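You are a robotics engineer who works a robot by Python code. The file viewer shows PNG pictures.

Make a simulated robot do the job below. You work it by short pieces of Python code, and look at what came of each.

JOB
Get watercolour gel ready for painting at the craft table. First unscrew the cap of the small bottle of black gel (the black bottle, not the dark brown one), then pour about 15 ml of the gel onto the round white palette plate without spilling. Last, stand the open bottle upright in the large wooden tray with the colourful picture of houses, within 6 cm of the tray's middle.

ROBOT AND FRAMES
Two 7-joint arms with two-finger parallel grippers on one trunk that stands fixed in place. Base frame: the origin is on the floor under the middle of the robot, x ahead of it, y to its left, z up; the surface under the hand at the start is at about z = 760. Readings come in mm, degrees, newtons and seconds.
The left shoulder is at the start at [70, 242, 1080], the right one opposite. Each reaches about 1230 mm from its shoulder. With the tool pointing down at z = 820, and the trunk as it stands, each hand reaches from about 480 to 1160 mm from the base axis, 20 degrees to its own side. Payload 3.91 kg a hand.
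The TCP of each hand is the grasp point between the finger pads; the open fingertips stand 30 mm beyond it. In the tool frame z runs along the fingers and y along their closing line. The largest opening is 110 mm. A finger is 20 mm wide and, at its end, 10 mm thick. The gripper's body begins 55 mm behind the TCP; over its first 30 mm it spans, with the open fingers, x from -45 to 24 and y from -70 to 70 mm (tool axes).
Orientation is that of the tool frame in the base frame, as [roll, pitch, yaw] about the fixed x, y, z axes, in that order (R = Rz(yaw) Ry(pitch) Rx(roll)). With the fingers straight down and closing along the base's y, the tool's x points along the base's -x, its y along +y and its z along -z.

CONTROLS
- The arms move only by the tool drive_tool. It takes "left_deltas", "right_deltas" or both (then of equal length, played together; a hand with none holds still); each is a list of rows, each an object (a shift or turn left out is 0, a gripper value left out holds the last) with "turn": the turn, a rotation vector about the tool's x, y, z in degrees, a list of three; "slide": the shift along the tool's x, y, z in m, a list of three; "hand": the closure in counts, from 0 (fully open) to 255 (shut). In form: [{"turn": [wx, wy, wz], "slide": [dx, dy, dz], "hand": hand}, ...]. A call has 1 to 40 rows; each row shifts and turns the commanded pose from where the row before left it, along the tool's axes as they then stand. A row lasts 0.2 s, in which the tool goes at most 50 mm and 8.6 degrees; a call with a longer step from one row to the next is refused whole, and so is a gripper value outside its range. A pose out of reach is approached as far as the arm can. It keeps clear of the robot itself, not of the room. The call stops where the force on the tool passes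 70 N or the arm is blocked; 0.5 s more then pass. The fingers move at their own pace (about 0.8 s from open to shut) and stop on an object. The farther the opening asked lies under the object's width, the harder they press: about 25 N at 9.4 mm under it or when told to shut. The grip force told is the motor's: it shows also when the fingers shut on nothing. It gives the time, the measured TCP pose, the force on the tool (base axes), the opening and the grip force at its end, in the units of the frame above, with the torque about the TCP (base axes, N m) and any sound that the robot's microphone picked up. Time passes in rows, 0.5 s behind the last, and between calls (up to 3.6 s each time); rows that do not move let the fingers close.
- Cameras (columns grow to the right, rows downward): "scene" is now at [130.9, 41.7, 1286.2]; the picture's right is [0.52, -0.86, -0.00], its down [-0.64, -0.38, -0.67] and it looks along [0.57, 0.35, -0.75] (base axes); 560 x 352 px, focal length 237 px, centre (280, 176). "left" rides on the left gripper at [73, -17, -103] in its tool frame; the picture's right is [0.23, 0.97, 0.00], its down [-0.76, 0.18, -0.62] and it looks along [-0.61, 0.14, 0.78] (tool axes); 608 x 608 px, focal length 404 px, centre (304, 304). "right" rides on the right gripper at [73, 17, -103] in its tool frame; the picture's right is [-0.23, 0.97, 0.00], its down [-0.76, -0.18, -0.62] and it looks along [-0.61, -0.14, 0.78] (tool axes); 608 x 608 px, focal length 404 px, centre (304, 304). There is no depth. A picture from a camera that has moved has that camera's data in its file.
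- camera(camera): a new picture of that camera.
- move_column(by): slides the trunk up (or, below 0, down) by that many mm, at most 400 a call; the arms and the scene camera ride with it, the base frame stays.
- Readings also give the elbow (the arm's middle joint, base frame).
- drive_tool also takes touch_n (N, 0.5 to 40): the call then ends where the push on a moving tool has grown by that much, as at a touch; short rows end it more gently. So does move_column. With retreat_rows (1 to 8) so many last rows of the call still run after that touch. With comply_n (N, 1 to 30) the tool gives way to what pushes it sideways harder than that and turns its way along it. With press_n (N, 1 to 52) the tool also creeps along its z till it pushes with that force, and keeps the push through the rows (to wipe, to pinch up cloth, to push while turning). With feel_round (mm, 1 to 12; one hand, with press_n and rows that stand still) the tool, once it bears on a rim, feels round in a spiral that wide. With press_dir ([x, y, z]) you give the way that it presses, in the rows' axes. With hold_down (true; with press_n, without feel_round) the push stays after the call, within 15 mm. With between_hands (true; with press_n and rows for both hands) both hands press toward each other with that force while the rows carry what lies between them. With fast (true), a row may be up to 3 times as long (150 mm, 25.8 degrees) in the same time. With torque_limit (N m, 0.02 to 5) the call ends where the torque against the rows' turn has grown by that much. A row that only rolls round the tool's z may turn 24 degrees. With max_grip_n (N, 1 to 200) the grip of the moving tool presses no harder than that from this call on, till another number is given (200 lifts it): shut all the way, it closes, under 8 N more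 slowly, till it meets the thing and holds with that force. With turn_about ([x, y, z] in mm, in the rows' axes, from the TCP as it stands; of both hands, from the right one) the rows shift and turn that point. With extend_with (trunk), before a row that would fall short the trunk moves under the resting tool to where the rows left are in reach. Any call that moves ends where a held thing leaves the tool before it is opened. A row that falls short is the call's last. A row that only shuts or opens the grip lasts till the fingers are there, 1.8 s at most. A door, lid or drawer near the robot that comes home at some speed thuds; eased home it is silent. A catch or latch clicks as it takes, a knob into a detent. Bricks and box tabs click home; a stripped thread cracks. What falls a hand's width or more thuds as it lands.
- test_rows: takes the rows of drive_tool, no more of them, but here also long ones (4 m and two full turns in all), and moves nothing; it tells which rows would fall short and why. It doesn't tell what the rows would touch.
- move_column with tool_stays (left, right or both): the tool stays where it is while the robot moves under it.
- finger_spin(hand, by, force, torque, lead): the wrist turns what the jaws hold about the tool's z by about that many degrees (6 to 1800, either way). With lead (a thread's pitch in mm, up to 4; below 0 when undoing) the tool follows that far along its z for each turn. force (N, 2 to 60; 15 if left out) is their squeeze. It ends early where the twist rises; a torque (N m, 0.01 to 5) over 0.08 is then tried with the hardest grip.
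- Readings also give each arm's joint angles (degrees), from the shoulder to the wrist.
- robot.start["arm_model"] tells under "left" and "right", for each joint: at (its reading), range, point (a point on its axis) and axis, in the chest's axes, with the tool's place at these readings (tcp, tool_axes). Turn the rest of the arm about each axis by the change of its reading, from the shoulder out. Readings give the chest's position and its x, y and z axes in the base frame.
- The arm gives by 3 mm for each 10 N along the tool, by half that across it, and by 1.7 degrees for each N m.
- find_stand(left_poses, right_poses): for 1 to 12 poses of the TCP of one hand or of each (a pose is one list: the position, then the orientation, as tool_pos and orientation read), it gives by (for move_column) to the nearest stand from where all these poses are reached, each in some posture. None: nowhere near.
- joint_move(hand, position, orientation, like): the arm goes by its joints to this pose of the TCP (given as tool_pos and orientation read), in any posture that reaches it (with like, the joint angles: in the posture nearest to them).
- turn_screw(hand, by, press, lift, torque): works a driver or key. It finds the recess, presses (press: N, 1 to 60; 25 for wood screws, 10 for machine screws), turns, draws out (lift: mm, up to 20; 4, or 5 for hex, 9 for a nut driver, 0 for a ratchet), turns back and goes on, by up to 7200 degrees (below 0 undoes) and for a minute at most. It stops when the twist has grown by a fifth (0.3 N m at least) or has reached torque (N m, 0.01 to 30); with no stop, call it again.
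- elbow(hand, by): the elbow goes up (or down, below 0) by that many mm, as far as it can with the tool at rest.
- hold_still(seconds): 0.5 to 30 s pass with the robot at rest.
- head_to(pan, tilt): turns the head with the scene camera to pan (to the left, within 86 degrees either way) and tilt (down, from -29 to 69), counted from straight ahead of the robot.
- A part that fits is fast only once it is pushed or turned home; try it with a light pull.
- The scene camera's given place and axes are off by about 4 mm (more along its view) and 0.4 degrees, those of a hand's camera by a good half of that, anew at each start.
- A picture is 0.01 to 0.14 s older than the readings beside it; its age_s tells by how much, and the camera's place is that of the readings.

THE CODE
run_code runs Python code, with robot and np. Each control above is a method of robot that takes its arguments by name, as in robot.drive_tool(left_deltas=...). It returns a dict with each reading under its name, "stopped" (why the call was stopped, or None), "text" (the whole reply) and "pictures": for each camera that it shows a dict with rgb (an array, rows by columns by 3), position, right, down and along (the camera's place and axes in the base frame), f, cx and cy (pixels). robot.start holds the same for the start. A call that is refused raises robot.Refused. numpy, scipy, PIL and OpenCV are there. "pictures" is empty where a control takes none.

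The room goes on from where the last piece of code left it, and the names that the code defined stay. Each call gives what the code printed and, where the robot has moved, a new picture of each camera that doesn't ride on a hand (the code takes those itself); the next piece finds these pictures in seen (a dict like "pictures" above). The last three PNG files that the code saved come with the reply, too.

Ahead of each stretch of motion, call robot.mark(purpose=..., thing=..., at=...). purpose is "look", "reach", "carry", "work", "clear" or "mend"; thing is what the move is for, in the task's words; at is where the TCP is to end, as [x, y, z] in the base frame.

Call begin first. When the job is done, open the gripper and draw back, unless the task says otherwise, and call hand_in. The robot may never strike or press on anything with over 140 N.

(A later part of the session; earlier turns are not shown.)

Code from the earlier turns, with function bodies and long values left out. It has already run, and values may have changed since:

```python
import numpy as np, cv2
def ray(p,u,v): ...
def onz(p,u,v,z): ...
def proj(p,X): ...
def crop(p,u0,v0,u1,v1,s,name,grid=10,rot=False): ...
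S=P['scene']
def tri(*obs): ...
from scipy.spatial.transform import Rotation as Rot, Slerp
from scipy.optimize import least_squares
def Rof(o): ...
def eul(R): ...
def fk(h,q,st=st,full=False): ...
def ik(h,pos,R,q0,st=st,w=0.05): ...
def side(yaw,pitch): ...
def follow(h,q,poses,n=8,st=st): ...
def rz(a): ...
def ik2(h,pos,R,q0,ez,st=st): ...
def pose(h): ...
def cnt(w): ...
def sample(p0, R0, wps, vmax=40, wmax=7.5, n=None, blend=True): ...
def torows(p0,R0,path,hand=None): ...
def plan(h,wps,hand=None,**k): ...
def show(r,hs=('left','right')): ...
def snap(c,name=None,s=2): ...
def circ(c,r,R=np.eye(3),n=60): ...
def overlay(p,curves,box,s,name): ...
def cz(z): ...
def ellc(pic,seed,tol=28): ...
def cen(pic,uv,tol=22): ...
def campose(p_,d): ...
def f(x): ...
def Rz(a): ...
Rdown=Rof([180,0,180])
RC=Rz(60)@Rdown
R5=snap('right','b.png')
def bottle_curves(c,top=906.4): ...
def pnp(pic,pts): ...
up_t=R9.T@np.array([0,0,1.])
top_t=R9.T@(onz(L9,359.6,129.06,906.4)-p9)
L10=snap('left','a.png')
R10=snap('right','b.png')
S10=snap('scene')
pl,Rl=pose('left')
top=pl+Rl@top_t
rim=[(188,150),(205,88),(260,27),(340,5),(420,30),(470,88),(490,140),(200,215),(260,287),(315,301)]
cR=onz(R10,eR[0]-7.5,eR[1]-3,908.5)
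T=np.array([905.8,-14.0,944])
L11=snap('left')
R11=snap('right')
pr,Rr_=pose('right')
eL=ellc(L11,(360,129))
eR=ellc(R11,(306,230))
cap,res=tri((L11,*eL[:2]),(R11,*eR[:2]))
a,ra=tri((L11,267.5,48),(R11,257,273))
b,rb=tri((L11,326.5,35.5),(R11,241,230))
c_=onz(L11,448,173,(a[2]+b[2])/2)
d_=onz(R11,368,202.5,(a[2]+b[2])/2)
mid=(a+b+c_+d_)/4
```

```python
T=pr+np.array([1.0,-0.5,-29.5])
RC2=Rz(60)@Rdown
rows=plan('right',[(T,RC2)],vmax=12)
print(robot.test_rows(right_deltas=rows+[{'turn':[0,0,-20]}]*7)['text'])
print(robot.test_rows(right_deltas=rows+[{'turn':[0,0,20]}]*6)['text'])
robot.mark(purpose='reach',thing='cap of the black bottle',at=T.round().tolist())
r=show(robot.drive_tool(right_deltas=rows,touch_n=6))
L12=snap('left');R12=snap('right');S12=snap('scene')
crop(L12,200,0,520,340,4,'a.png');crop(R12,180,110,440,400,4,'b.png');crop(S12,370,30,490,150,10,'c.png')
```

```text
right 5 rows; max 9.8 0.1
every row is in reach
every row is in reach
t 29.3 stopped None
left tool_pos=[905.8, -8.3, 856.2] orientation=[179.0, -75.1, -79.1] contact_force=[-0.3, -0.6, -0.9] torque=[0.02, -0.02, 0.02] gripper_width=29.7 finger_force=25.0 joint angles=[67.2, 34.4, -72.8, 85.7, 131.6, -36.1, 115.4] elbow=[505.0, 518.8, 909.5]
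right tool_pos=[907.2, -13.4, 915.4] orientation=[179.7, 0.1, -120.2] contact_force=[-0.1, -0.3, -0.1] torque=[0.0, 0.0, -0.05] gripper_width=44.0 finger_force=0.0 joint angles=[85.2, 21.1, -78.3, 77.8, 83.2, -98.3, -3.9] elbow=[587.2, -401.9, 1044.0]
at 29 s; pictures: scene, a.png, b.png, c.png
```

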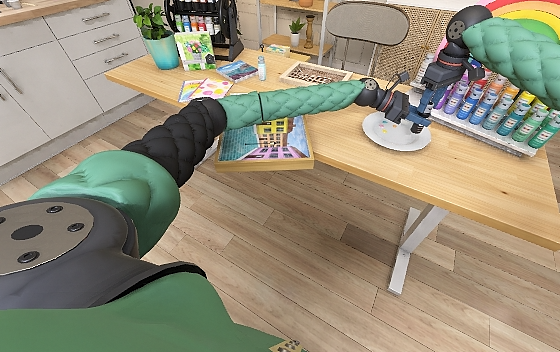

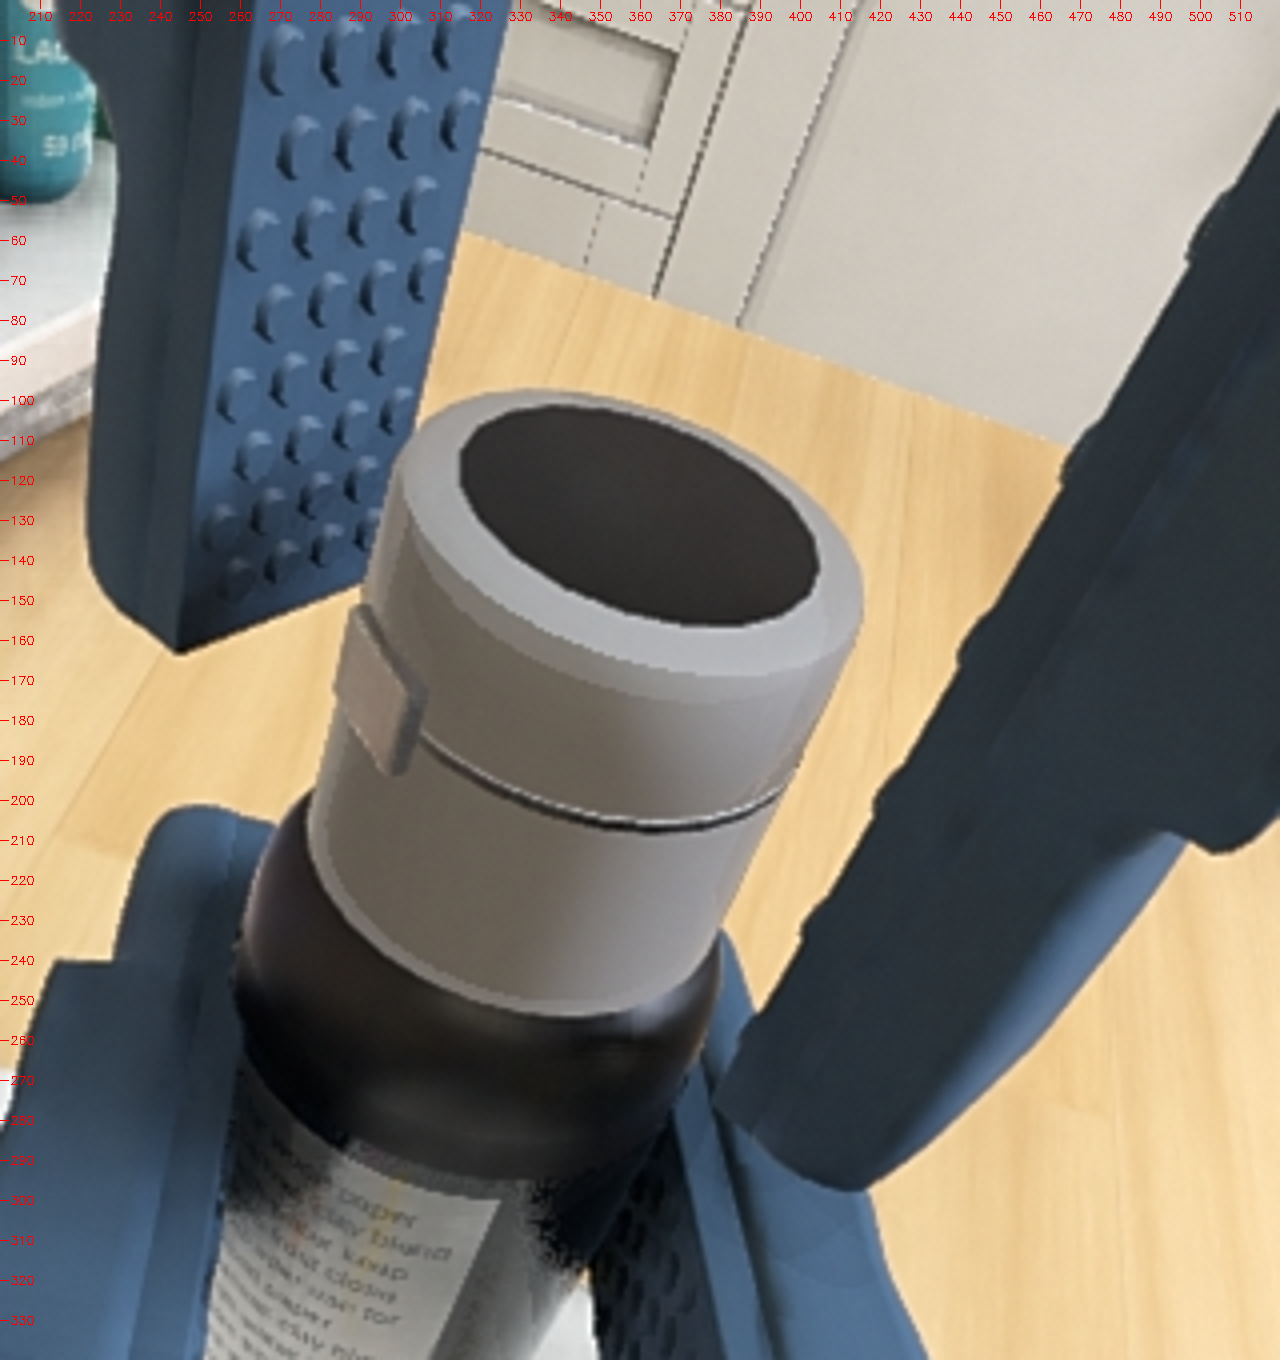

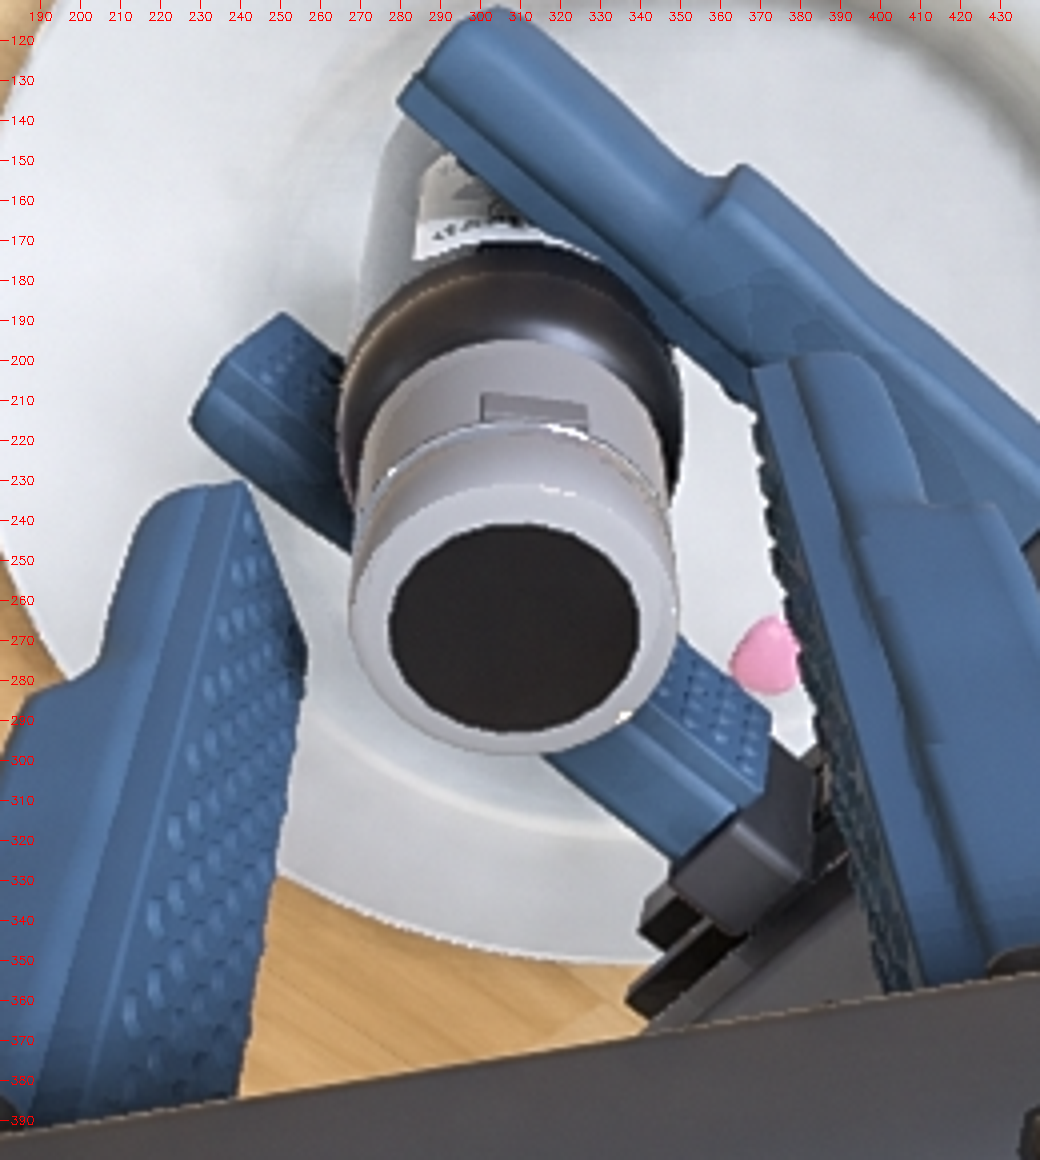

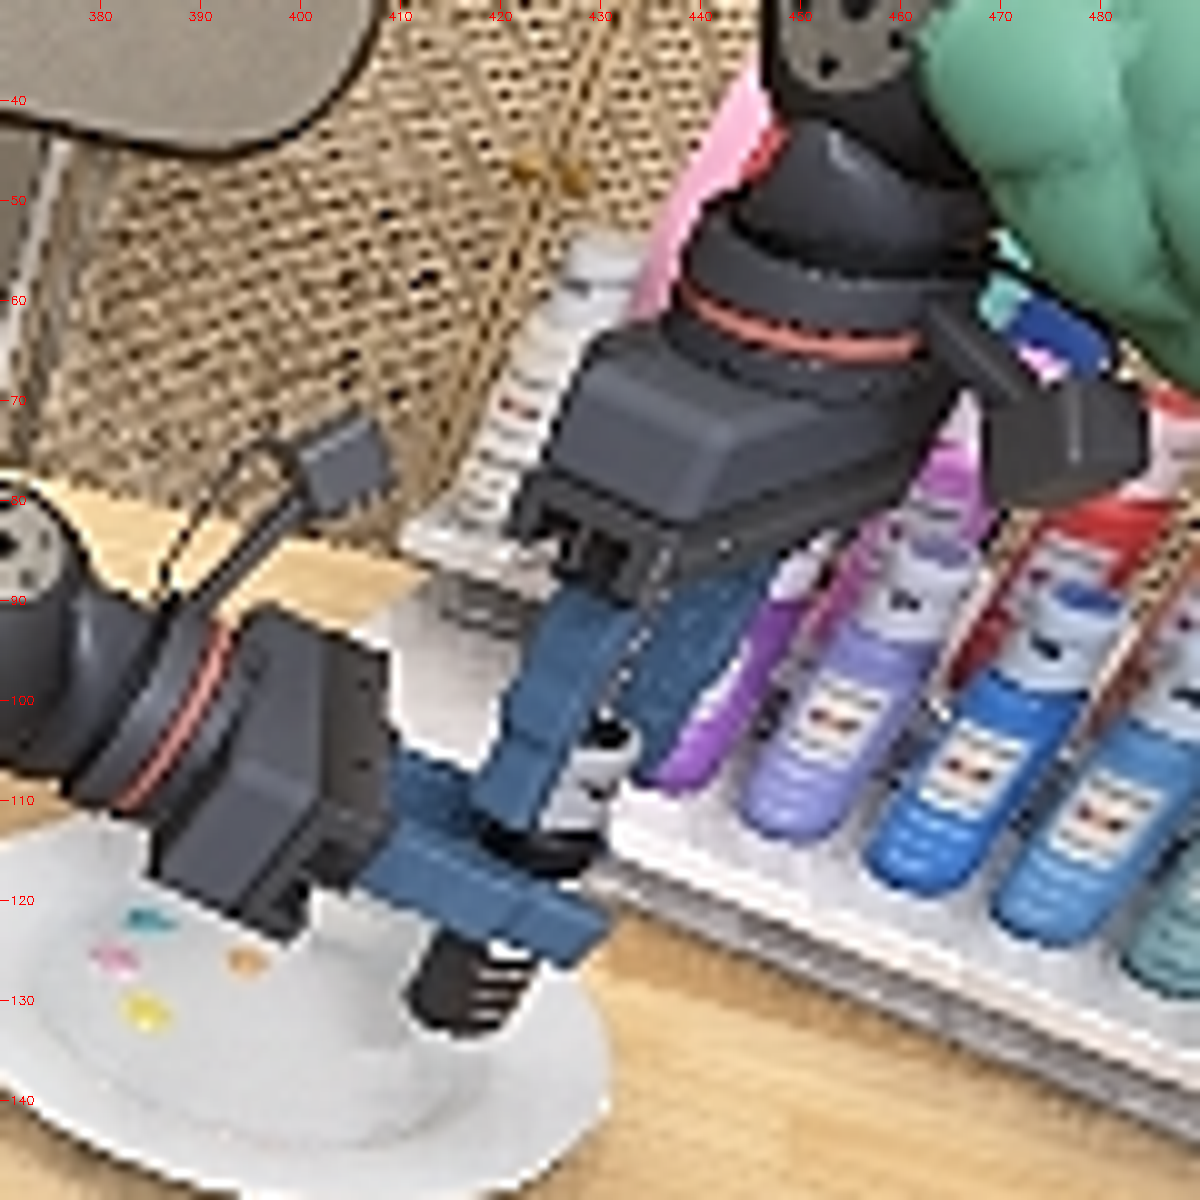

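```python
pr,Rr_=pose('right')
eL=ellc(L12,(360,129));eR=ellc(R12,(308,266))
cap,res=tri((L12,*eL[:2]),(R12,*eR[:2]));print(cap,res)
a,ra=tri((L12,244.5,164),(R12,257,273));print(a,ra)
b=onz(R12,241,230,a[2]);c_=onz(L12,378,277,a[2]);d_=onz(R12,368,202.5,a[2])
print([(Rr_.T@(v-pr)).round(1) for v in (a,b,c_,d_,cap)])
mid=(a+b+c_+d_)/4;print('mid',mid,'cap-mid',cap-mid)
overlay(L12,[circ(cap,10),circ(cap-[0,0,2],13.7),circ(cap-[0,0,24],13.7),circ(cap-[0,0,26],13.7)],(250,80,450,300),5,'a.png')
```

```text
[905.1 -13.  907.7] [0.6, 0.6]
[930.1 -14.8 887.7] [0.6, 0.6]
[array([-10.3, -20.6,  27.6]), array([  9.1, -20. ,  27.6]), array([-10.6,  24.8,  27.8]), array([ 9. , 25.2, 27.8]), array([0.7, 2. , 7.7])]
mid [905.44645697 -11.515151   887.7       ] cap-mid [-0.34645697 -1.484849   20.        ]
at 29 s; pictures: a.png
```

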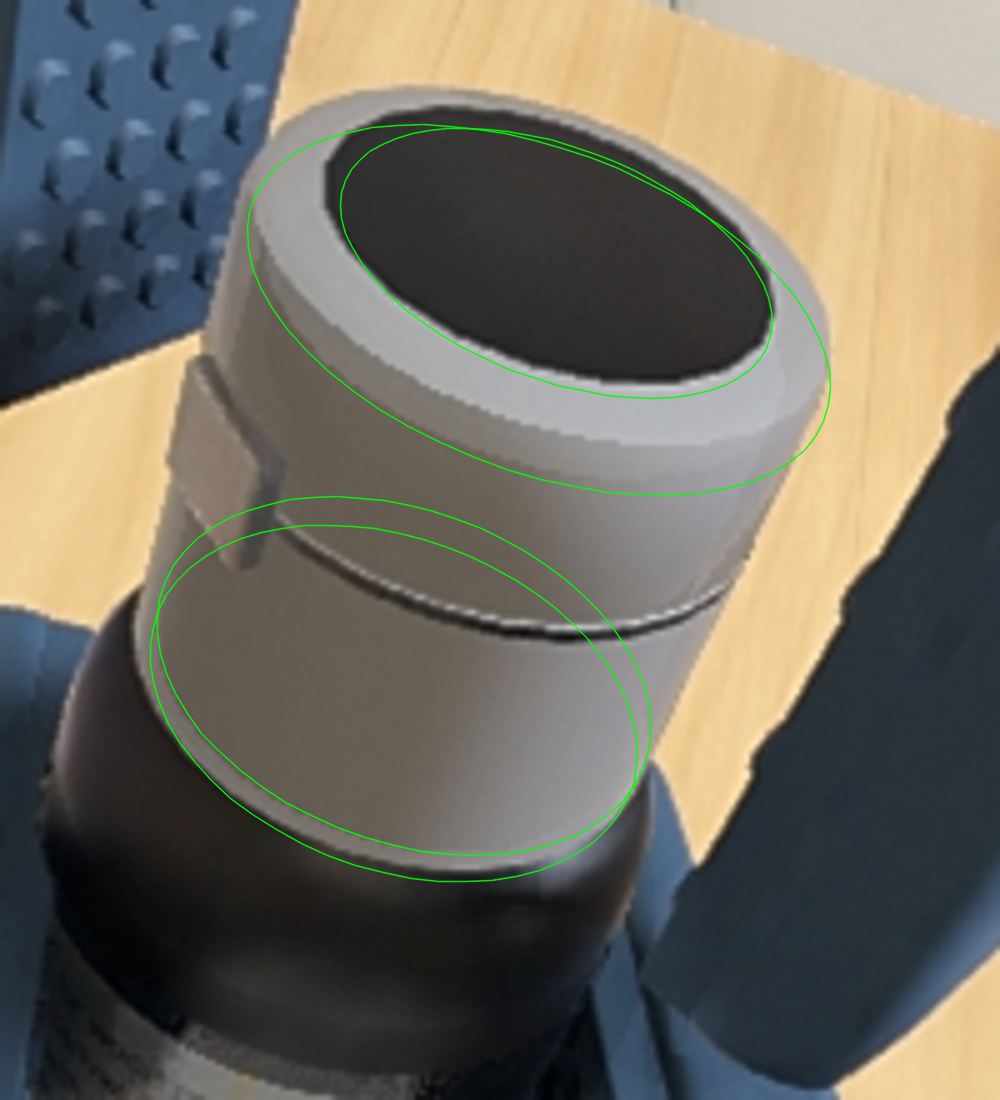

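```python
robot.mark(purpose='work',thing='cap of the black bottle',at=[907,-15,914])
r=show(robot.drive_tool(right_deltas=plan('right',[(pr+[-0.3,-1.3,-1.8],Rr_)],n=1,hand=cnt(35))),('right',))
r=show(robot.finger_spin(hand='right',by=-180,force=25,torque=1.0,lead=-3))
print(r['text'][:600])
L13=snap('left');R13=snap('right')
crop(L13,200,0,520,380,3,'a.png');crop(R13,150,100,470,400,3,'b.png')
```

```text
right 1 rows; max 2.2 0.0
t 30.0 stopped None
right tool_pos=[907.3, -14.7, 912.6] orientation=[179.7, 0.0, -120.2] contact_force=[-0.1, 0.4, -0.4] torque=[0.02, -0.01, -0.02] gripper_width=35.1 finger_force=0.1 joint angles=[85.1, 21.2, -78.3, 77.8, 83.1, -98.2, -4.0] elbow=[586.3, -399.7, 1046.1]
t 51.0 stopped None
left tool_pos=[906.7, -9.5, 857.6] orientation=[179.7, -75.3, -79.7] contact_force=[0.6, 0.8, -0.4] torque=[-0.05, 0.0, 0.0] gripper_width=29.2 finger_force=24.8 joint angles=[67.0, 34.4, -72.6, 85.7, 131.5, -36.0, 115.2] elbow=[502.7, 519.4, 908.4]
right tool_pos=[907.3, -15.7, 915.2] orientation=[-179.9, 0.2, -120.2] contact_force=[-0.2, -0.5, 0.0] torque=[0.02, 0.02, 0.0] gripper_width=41.2 finger_force=0.0 joint angles=[79.3, 19.7, -68.6, 78.2, 75.5, -104.2, -5.1] elbow=[584.9, -390.7, 995.4]
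time: 51.0
left_tool_pos: [906.7, -9.5, 857.6]
left_orientation: [179.7, -75.3, -79.7]
left_contact_force: [0.6, 0.8, -0.4]
left_mean force: [0.17, 0.06, -0.69]
left_torque: [-0.05, 0.0, 0.0]
left_gripper_width: 29.2
left_finger_force: 24.8
left_joint angles: [67.0, 34.4, -72.6, 85.7, 131.5, -36.0, 115.2]
left_elbow: [502.7, 519.4, 908.4]
right_tool_pos: [907.3, -15.7, 915.2]
right_orientation: [-179.9, 0.2, -120.2]
right_contact_force: [-0.2, -0.5, 0.0]
right_mean force: [0.13, 0.04, -0.27]
right_torque: [0.02, 0.02, 0.0]
right_gripper_width: 41.2
right_finger_force: 0.0
right_joint angles: [
at 51 s; pictures: scene, a.png, b.png
```

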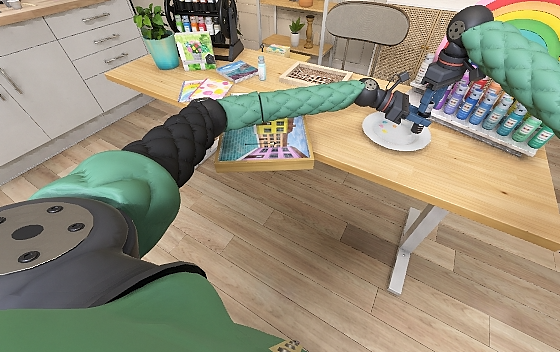

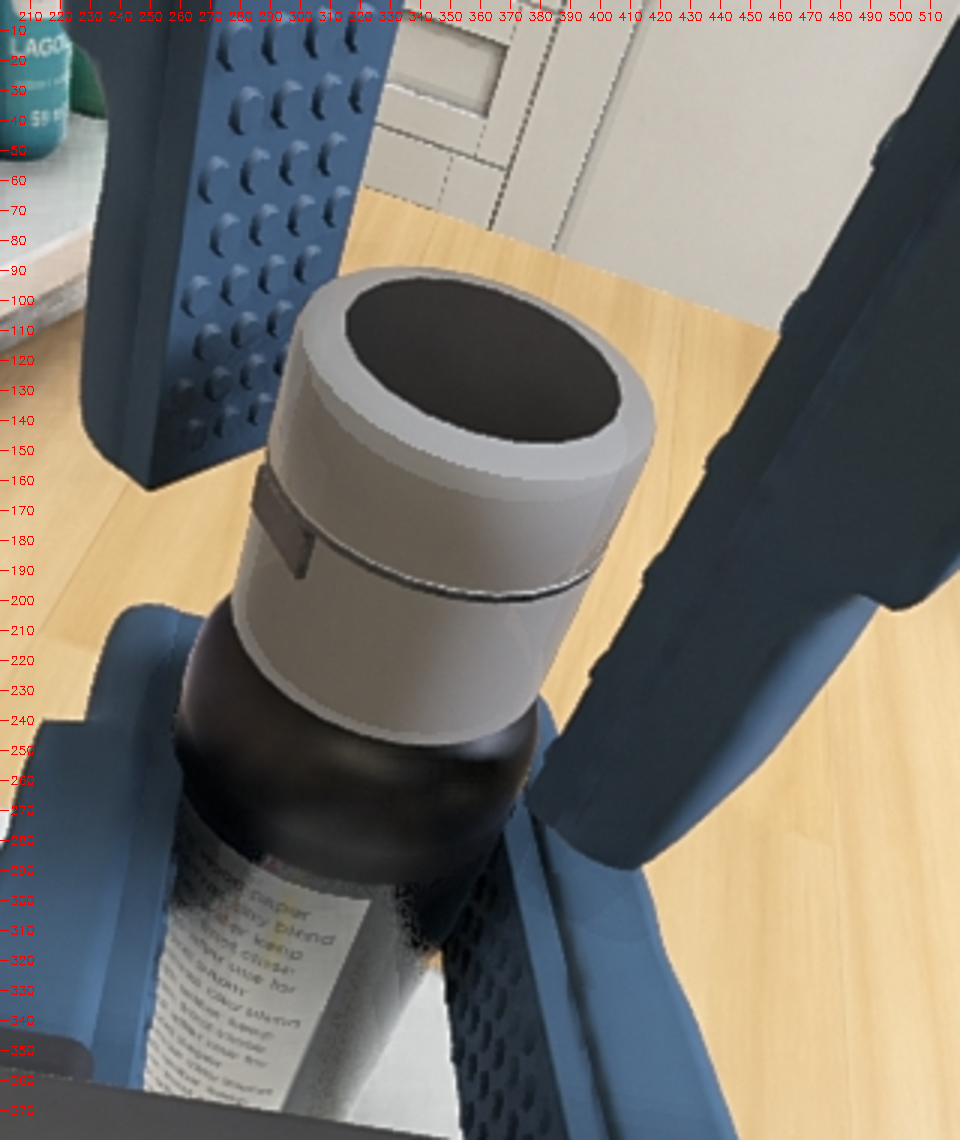

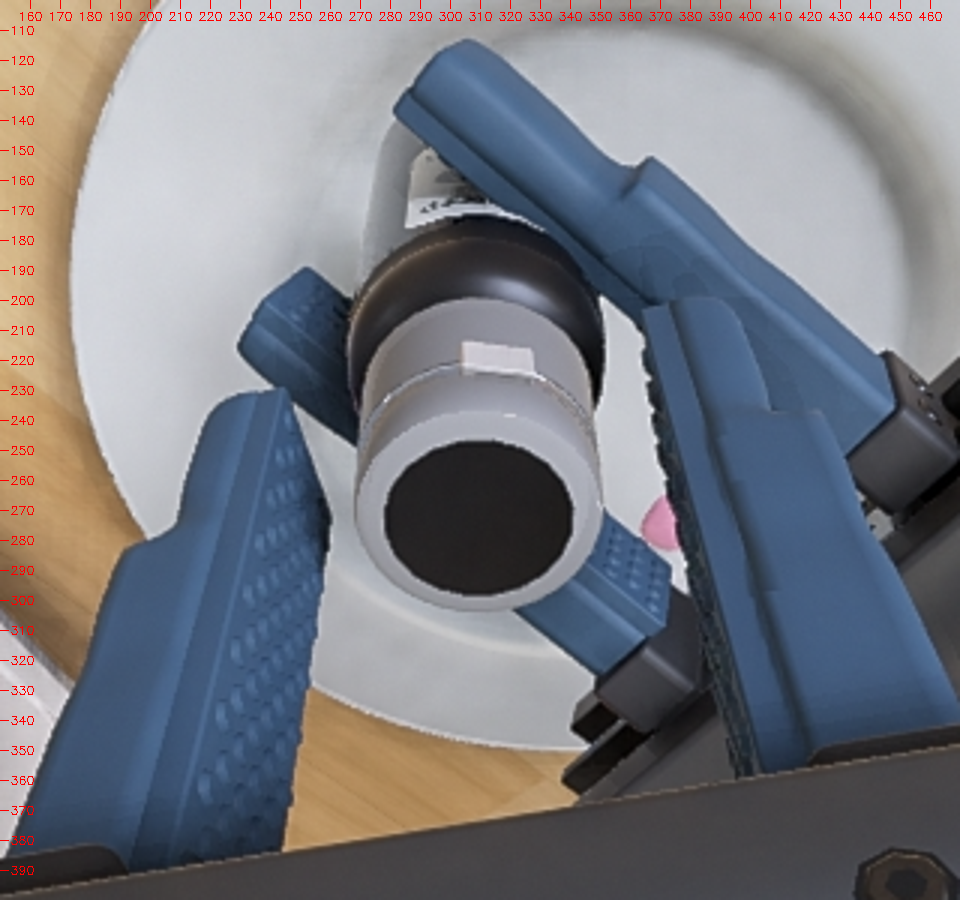

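```python
print(r['text'][-700:])
r=show(robot.finger_spin(hand='right',by=-900,force=15,torque=1.0,lead=-3))
print(r['text'][-700:])
L14=snap('left');R14=snap('right')
crop(L14,200,0,520,380,3,'a.png');crop(R14,150,100,470,400,3,'b.png')
```

```text
h: 29.2
left_finger_force: 24.8
left_joint angles: [67.0, 34.4, -72.6, 85.7, 131.5, -36.0, 115.2]
left_elbow: [502.7, 519.4, 908.4]
right_tool_pos: [907.3, -15.7, 915.2]
right_orientation: [-179.9, 0.2, -120.2]
right_contact_force: [-0.2, -0.5, 0.0]
right_mean force: [0.13, 0.04, -0.27]
right_torque: [0.02, 0.02, 0.0]
right_gripper_width: 41.2
right_finger_force: 0.0
right_joint angles: [79.3, 19.7, -68.6, 78.2, 75.5, -104.2, -5.1]
right_elbow: [584.9, -390.7, 995.4]
trunk travel left (down, up): [-525.0, 415.0]
chest position: [13.2, 1.5, 1078.8]
chest axes: [[0.9999, 0.0, -0.0118], [0.0, 1.0, -0.0011], [0.0118, 0.0011, 0.9999]]
head pan, tilt: [31.0, 47.7]
fingers rolled: -180.0
strokes: 3
t 59.1 stopped it has come off its thread and is still held
left tool_pos=[906.7, -9.4, 857.6] orientation=[179.7, -75.3, -79.7] contact_force=[0.1, -0.3, -0.4] torque=[-0.02, 0.0, 0.01] gripper_width=29.1 finger_force=25.2 joint angles=[67.0, 34.4, -72.5, 85.7, 131.5, -36.0, 115.2] elbow=[504.5, 518.7, 905.8]
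right tool_pos=[908.0, -15.1, 921.1] orientation=[180.0, -0.7, 20.1] contact_force=[0.0, -0.6, -0.1] torque=[-0.03, 0.0, 0.01] gripper_width=26.4 finger_force=14.4 joint angles=[82.8, 20.8, -73.8, 78.5, 79.5, -101.0, -144.6] elbow=[583.2, -399.9, 1025.7]
er_force: 25.2
left_joint angles: [67.0, 34.4, -72.5, 85.7, 131.5, -36.0, 115.2]
left_elbow: [504.5, 518.7, 905.8]
right_tool_pos: [908.0, -15.1, 921.1]
right_orientation: [180.0, -0.7, 20.1]
right_contact_force: [0.0, -0.6, -0.1]
right_torque: [-0.03, 0.0, 0.01]
right_gripper_width: 26.4
right_finger_force: 14.4
right_joint angles: [82.8, 20.8, -73.8, 78.5, 79.5, -101.0, -144.6]
right_elbow: [583.2, -399.9, 1025.7]
trunk travel left (down, up): [-525.0, 415.0]
chest position: [13.2, 1.4, 1078.8]
chest axes: [[0.9999, 0.0, -0.0119], [0.0, 1.0, -0.001], [0.0119, 0.001, 0.9999]]
head pan, tilt: [31.0, 47.7]
fingers rolled: -140.0
strokes: 2
stopped: it has come off its thread and is still held
at 59 s; pictures: scene, a.png, b.png
```

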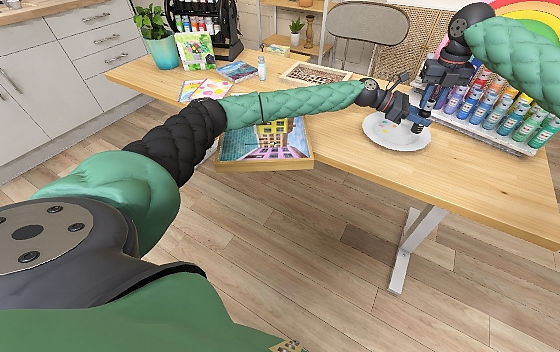

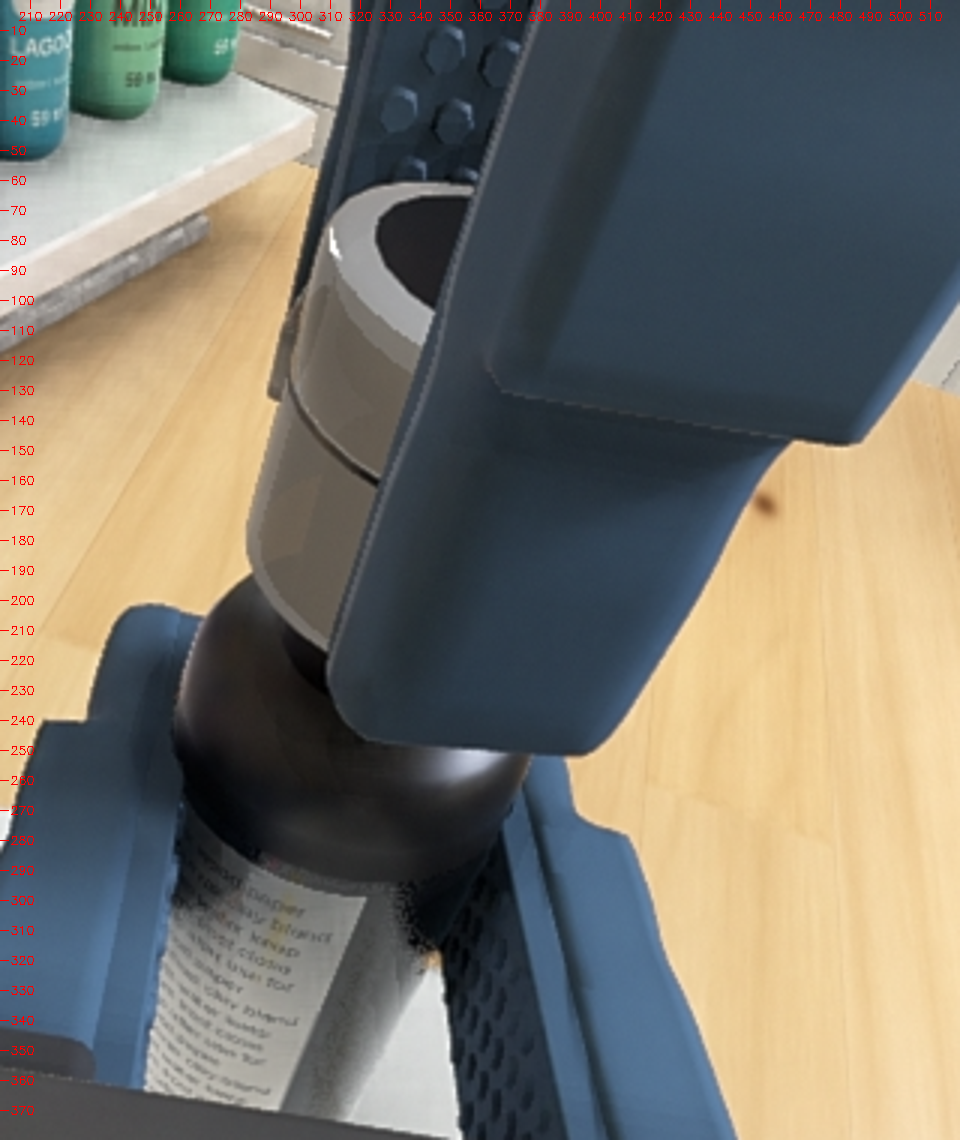

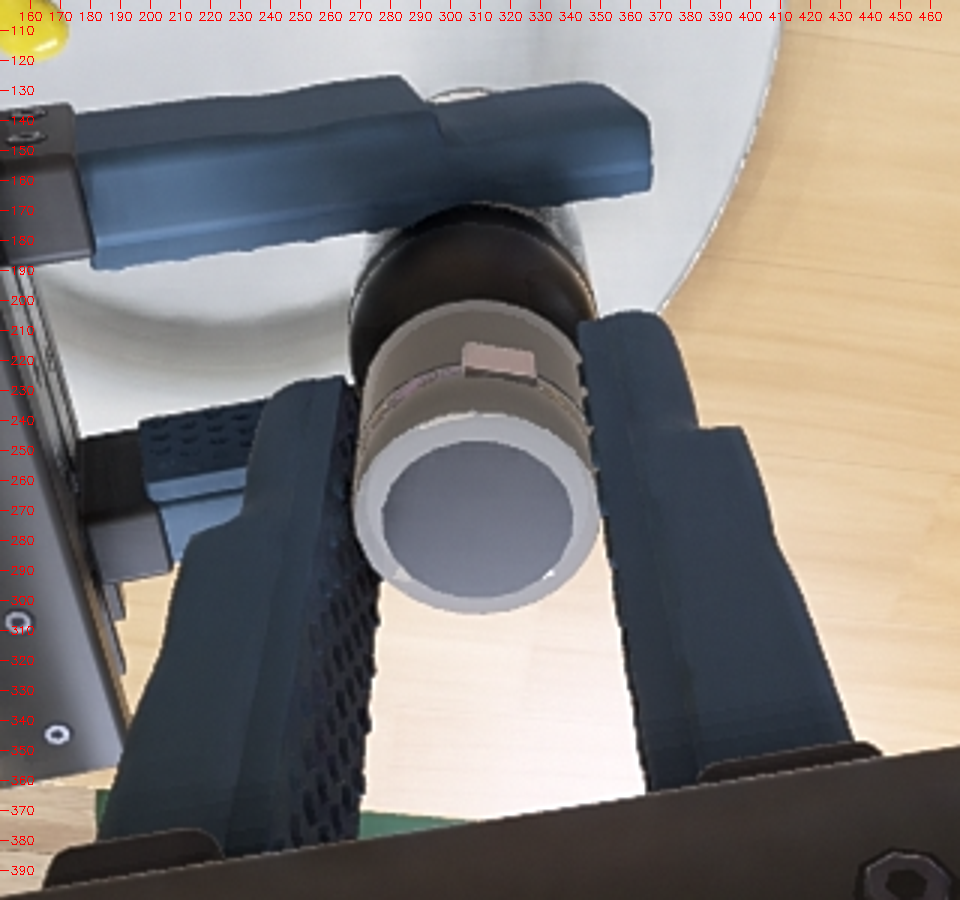

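```python
pr,Rr_=pose('right')
Rset=Rz(80)@Rdown
CAP=np.array([860,-160,795.])
path=sample(pr,Rr_,[(pr+[0,0,30],Rr_)],n=4)[:-1]
path+=sample(path[-1][0],path[-1][1],[(pr+[-3,-20,36],Rz(192)@Rdown),(np.array([880,-115,925.]),Rz(140)@Rdown),(CAP+[0,0,16],Rset)],vmax=30,wmax=8)
rows=torows(pr,Rr_,path)
print(len(rows),max(np.linalg.norm(r_['turn']) for r_ in rows));print([a.round().tolist() for a,_ in path])
print(robot.test_rows(right_deltas=rows)['text'])
robot.mark(purpose='carry',thing='cap of the black bottle',at=CAP.tolist())
r=show(robot.drive_tool(right_deltas=rows))
L15=snap('left','a.png');R15=snap('right','b.png')
```

```text
21 7.5081337777266635
[[908.0, -15.0, 926.0], [908.0, -15.0, 936.0], [908.0, -15.0, 946.0], [907.0, -22.0, 951.0], [905.0, -34.0, 957.0], [902.0, -49.0, 956.0], [898.0, -62.0, 954.0], [895.0, -75.0, 950.0], [891.0, -87.0, 945.0], [887.0, -97.0, 939.0], [883.0, -107.0, 932.0], [880.0, -115.0, 925.0], [877.0, -122.0, 917.0], [874.0, -130.0, 907.0], [872.0, -136.0, 895.0], [869.0, -143.0, 881.0], [866.0, -148.0, 865.0], [864.0, -153.0, 848.0], [862.0, -157.0, 830.0], [861.0, -159.0, 817.0], [860.0, -160.0, 811.0]]
every row is in reach
t 64.5 stopped None
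left tool_pos=[905.2, -9.9, 857.4] orientation=[179.6, -75.0, -79.9] contact_force=[-0.6, 0.0, 0.4] torque=[0.02, 0.03, 0.04] gripper_width=29.1 finger_force=25.0 joint angles=[67.1, 34.4, -72.5, 85.7, 131.5, -36.0, 115.4] elbow=[503.3, 521.6, 905.6]
right tool_pos=[861.1, -161.5, 811.2] orientation=[-179.9, 0.0, -99.7] contact_force=[-1.4, -0.5, 0.4] torque=[-0.02, -0.01, -0.02] gripper_width=26.2 finger_force=25.1 joint angles=[74.0, 35.8, -73.6, 90.5, 76.4, -96.4, -28.3] elbow=[512.8, -531.4, 958.3]
at 65 s; pictures: scene, a.png, b.png
```

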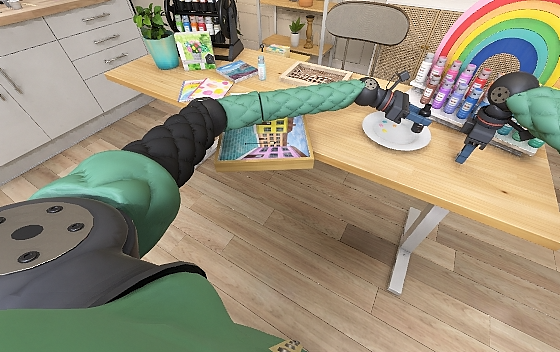

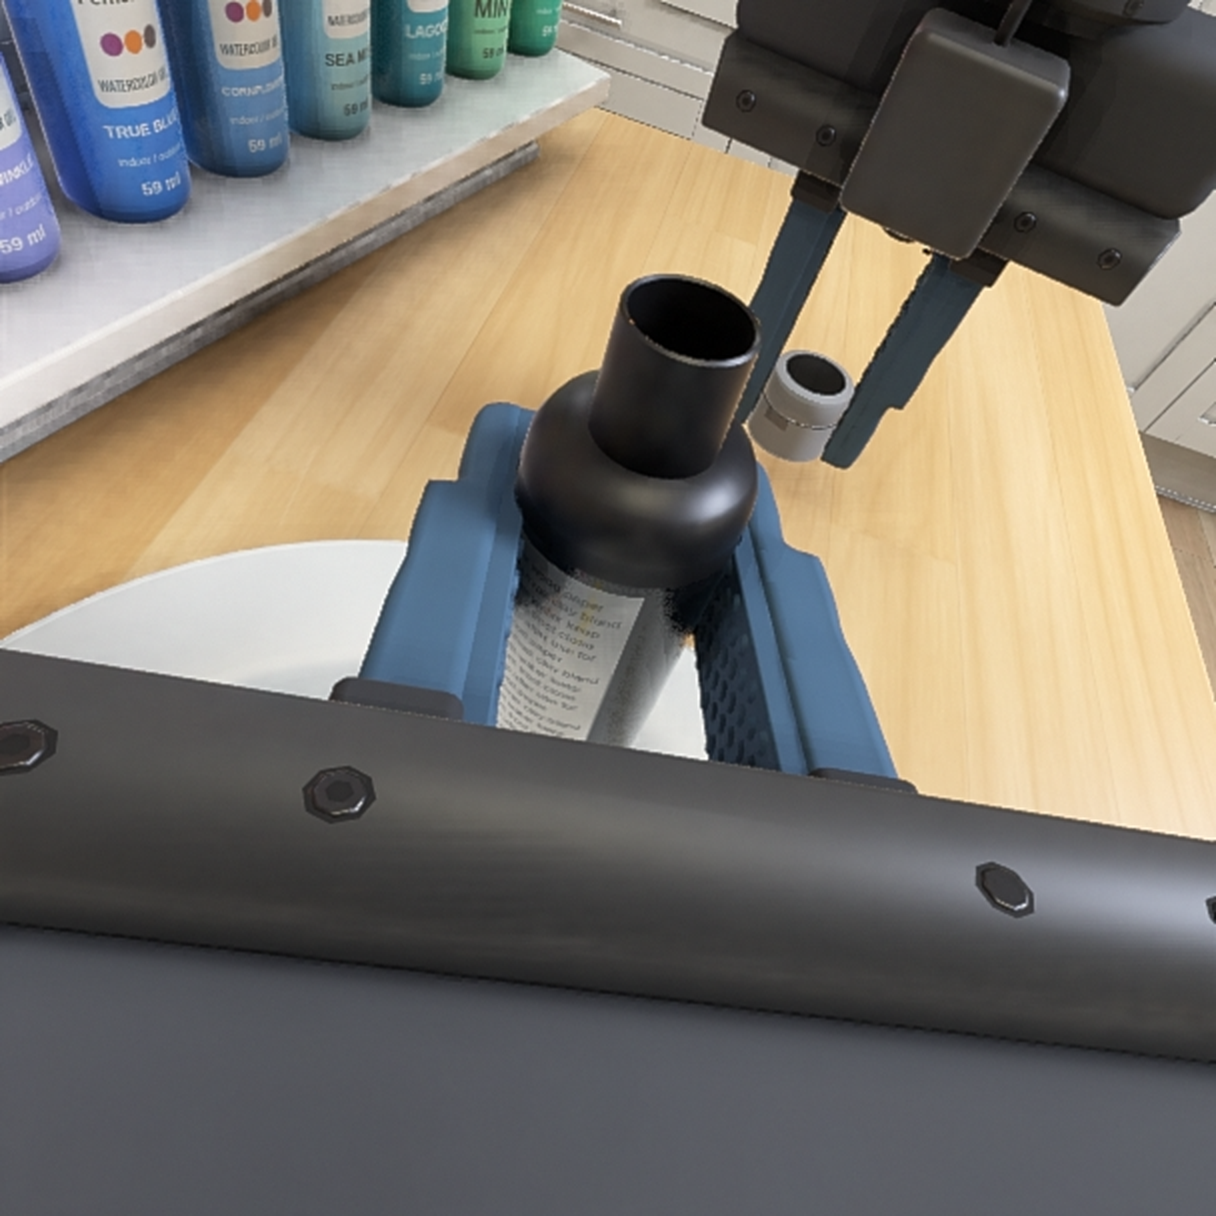

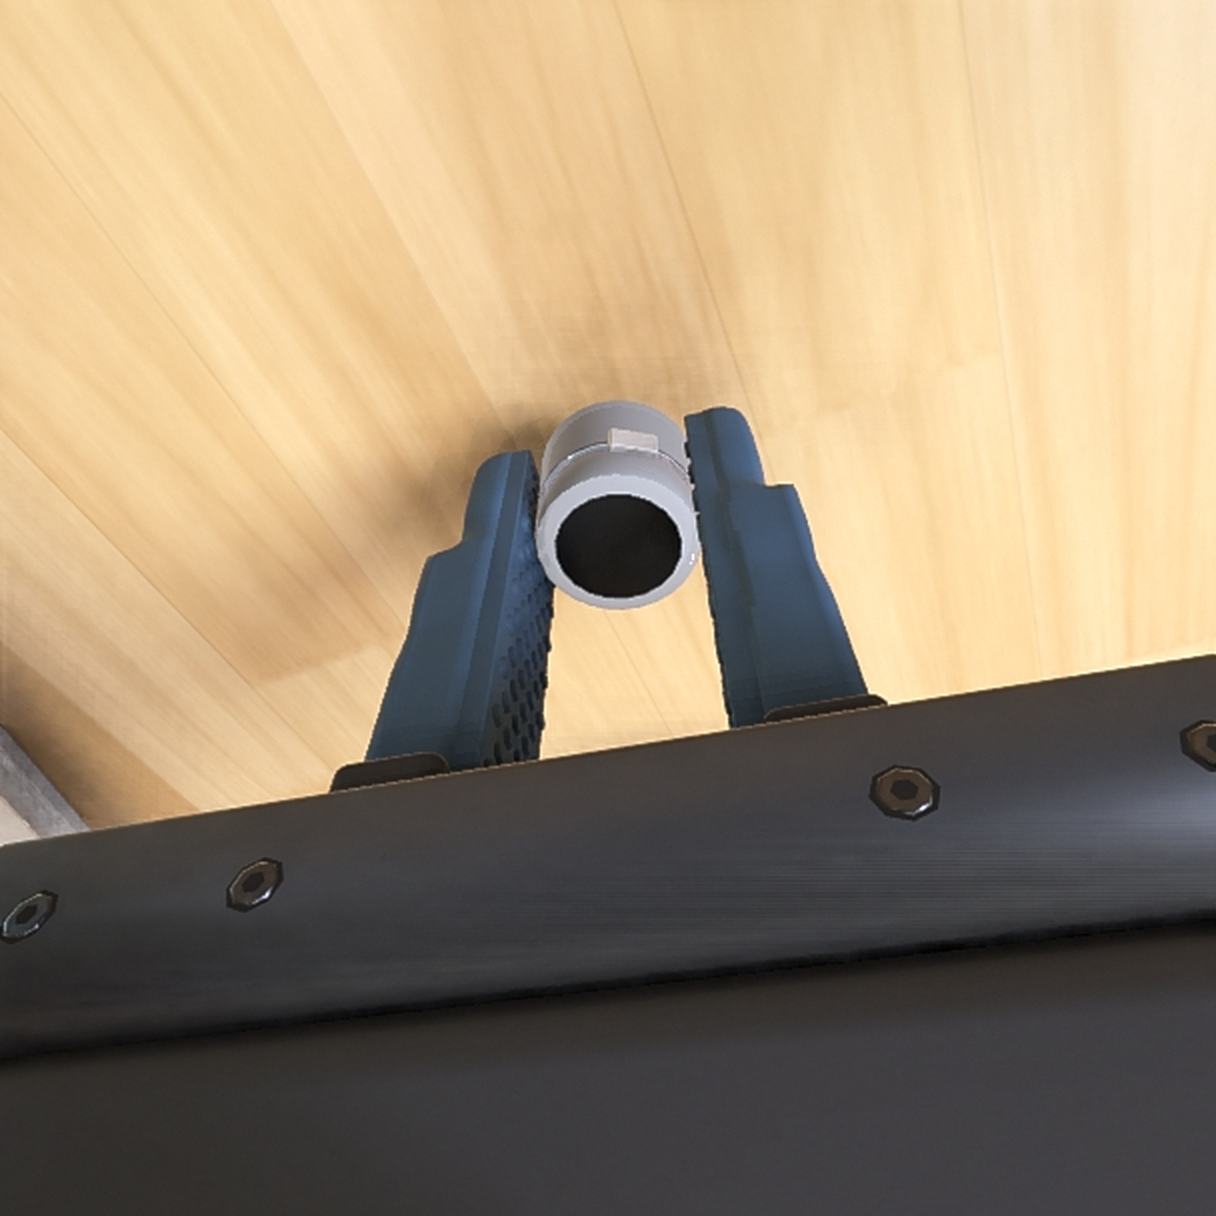

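```python
robot.mark(purpose='carry',thing='cap of the black bottle',at=CAP.tolist())
r=show(robot.drive_tool(right_deltas=[{'slide':[0,0,0.005]}]*2+[{'slide':[0,0,0.002]}]*8,touch_n=2.5),('right',))
```

```text
t 66.7 stopped stopped in row 9 (right hand): the force on the tool changed by as much as was asked; the commanded pose now lies on the row's line, as far along as the tool got
right tool_pos=[858.5, -160.1, 793.8] orientation=[-179.9, 0.0, -99.7] contact_force=[-0.1, -0.5, 0.4] torque=[0.03, 0.04, -0.04] gripper_width=26.2 finger_force=24.0 joint angles=[72.8, 35.7, -73.9, 90.5, 75.5, -95.3, -28.3] elbow=[511.8, -530.8, 948.9]
at 67 s; pictures: scene
```

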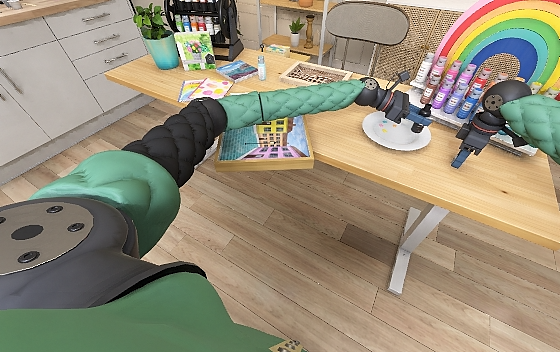

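```python
pr,Rr_=pose('right')
def lean(yaw,t): return Rz(yaw)@Rot.from_euler('y',-t,degrees=True).as_matrix()@Rdown
RV=lean(80,42);print(RV[:,2])
camV=np.array([875,-235,960.]);pV=camV-RV@np.array([73,17,-103.]);print(pV)
path=[(pr,Rr_)]*2+sample(pr,Rr_,[(pr+[0,0,40],Rr_),(pV,RV)],vmax=25)
hand=[cnt(48)]*2+list(np.linspace(cnt(50),cnt(100),len(path)-2).round())
rows=torows(pr,Rr_,path,hand)
print(robot.test_rows(right_deltas=rows)['text'])
robot.mark(purpose='clear',thing='cap of the black bottle',at=pV.round().tolist())
r=show(robot.drive_tool(right_deltas=rows))
L16=snap('left');R16=snap('right','b.png');crop(L16,230,100,450,330,5,'a.png')
```

```text
[ 0.11619331  0.65896501 -0.74314483]
[ 913.12998214 -116.65322374  932.30261724]
every row is in reach
t 69.8 stopped None
left tool_pos=[905.2, -10.0, 857.4] orientation=[179.6, -75.0, -79.9] contact_force=[0.2, -0.6, -0.7] torque=[0.0, 0.0, 0.02] gripper_width=29.1 finger_force=24.8 joint angles=[67.2, 34.4, -72.5, 85.8, 131.5, -36.0, 115.5] elbow=[506.9, 520.3, 906.7]
right tool_pos=[913.0, -117.3, 930.8] orientation=[179.9, 42.1, -100.4] contact_force=[-0.1, 0.4, 0.1] torque=[-0.03, -0.01, -0.01] gripper_width=100.2 finger_force=0.0 joint angles=[67.7, 35.3, -54.2, 86.6, 94.2, -75.8, -36.8] elbow=[504.5, -530.8, 924.8]
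at 70 s; pictures: scene, b.png, a.png
```

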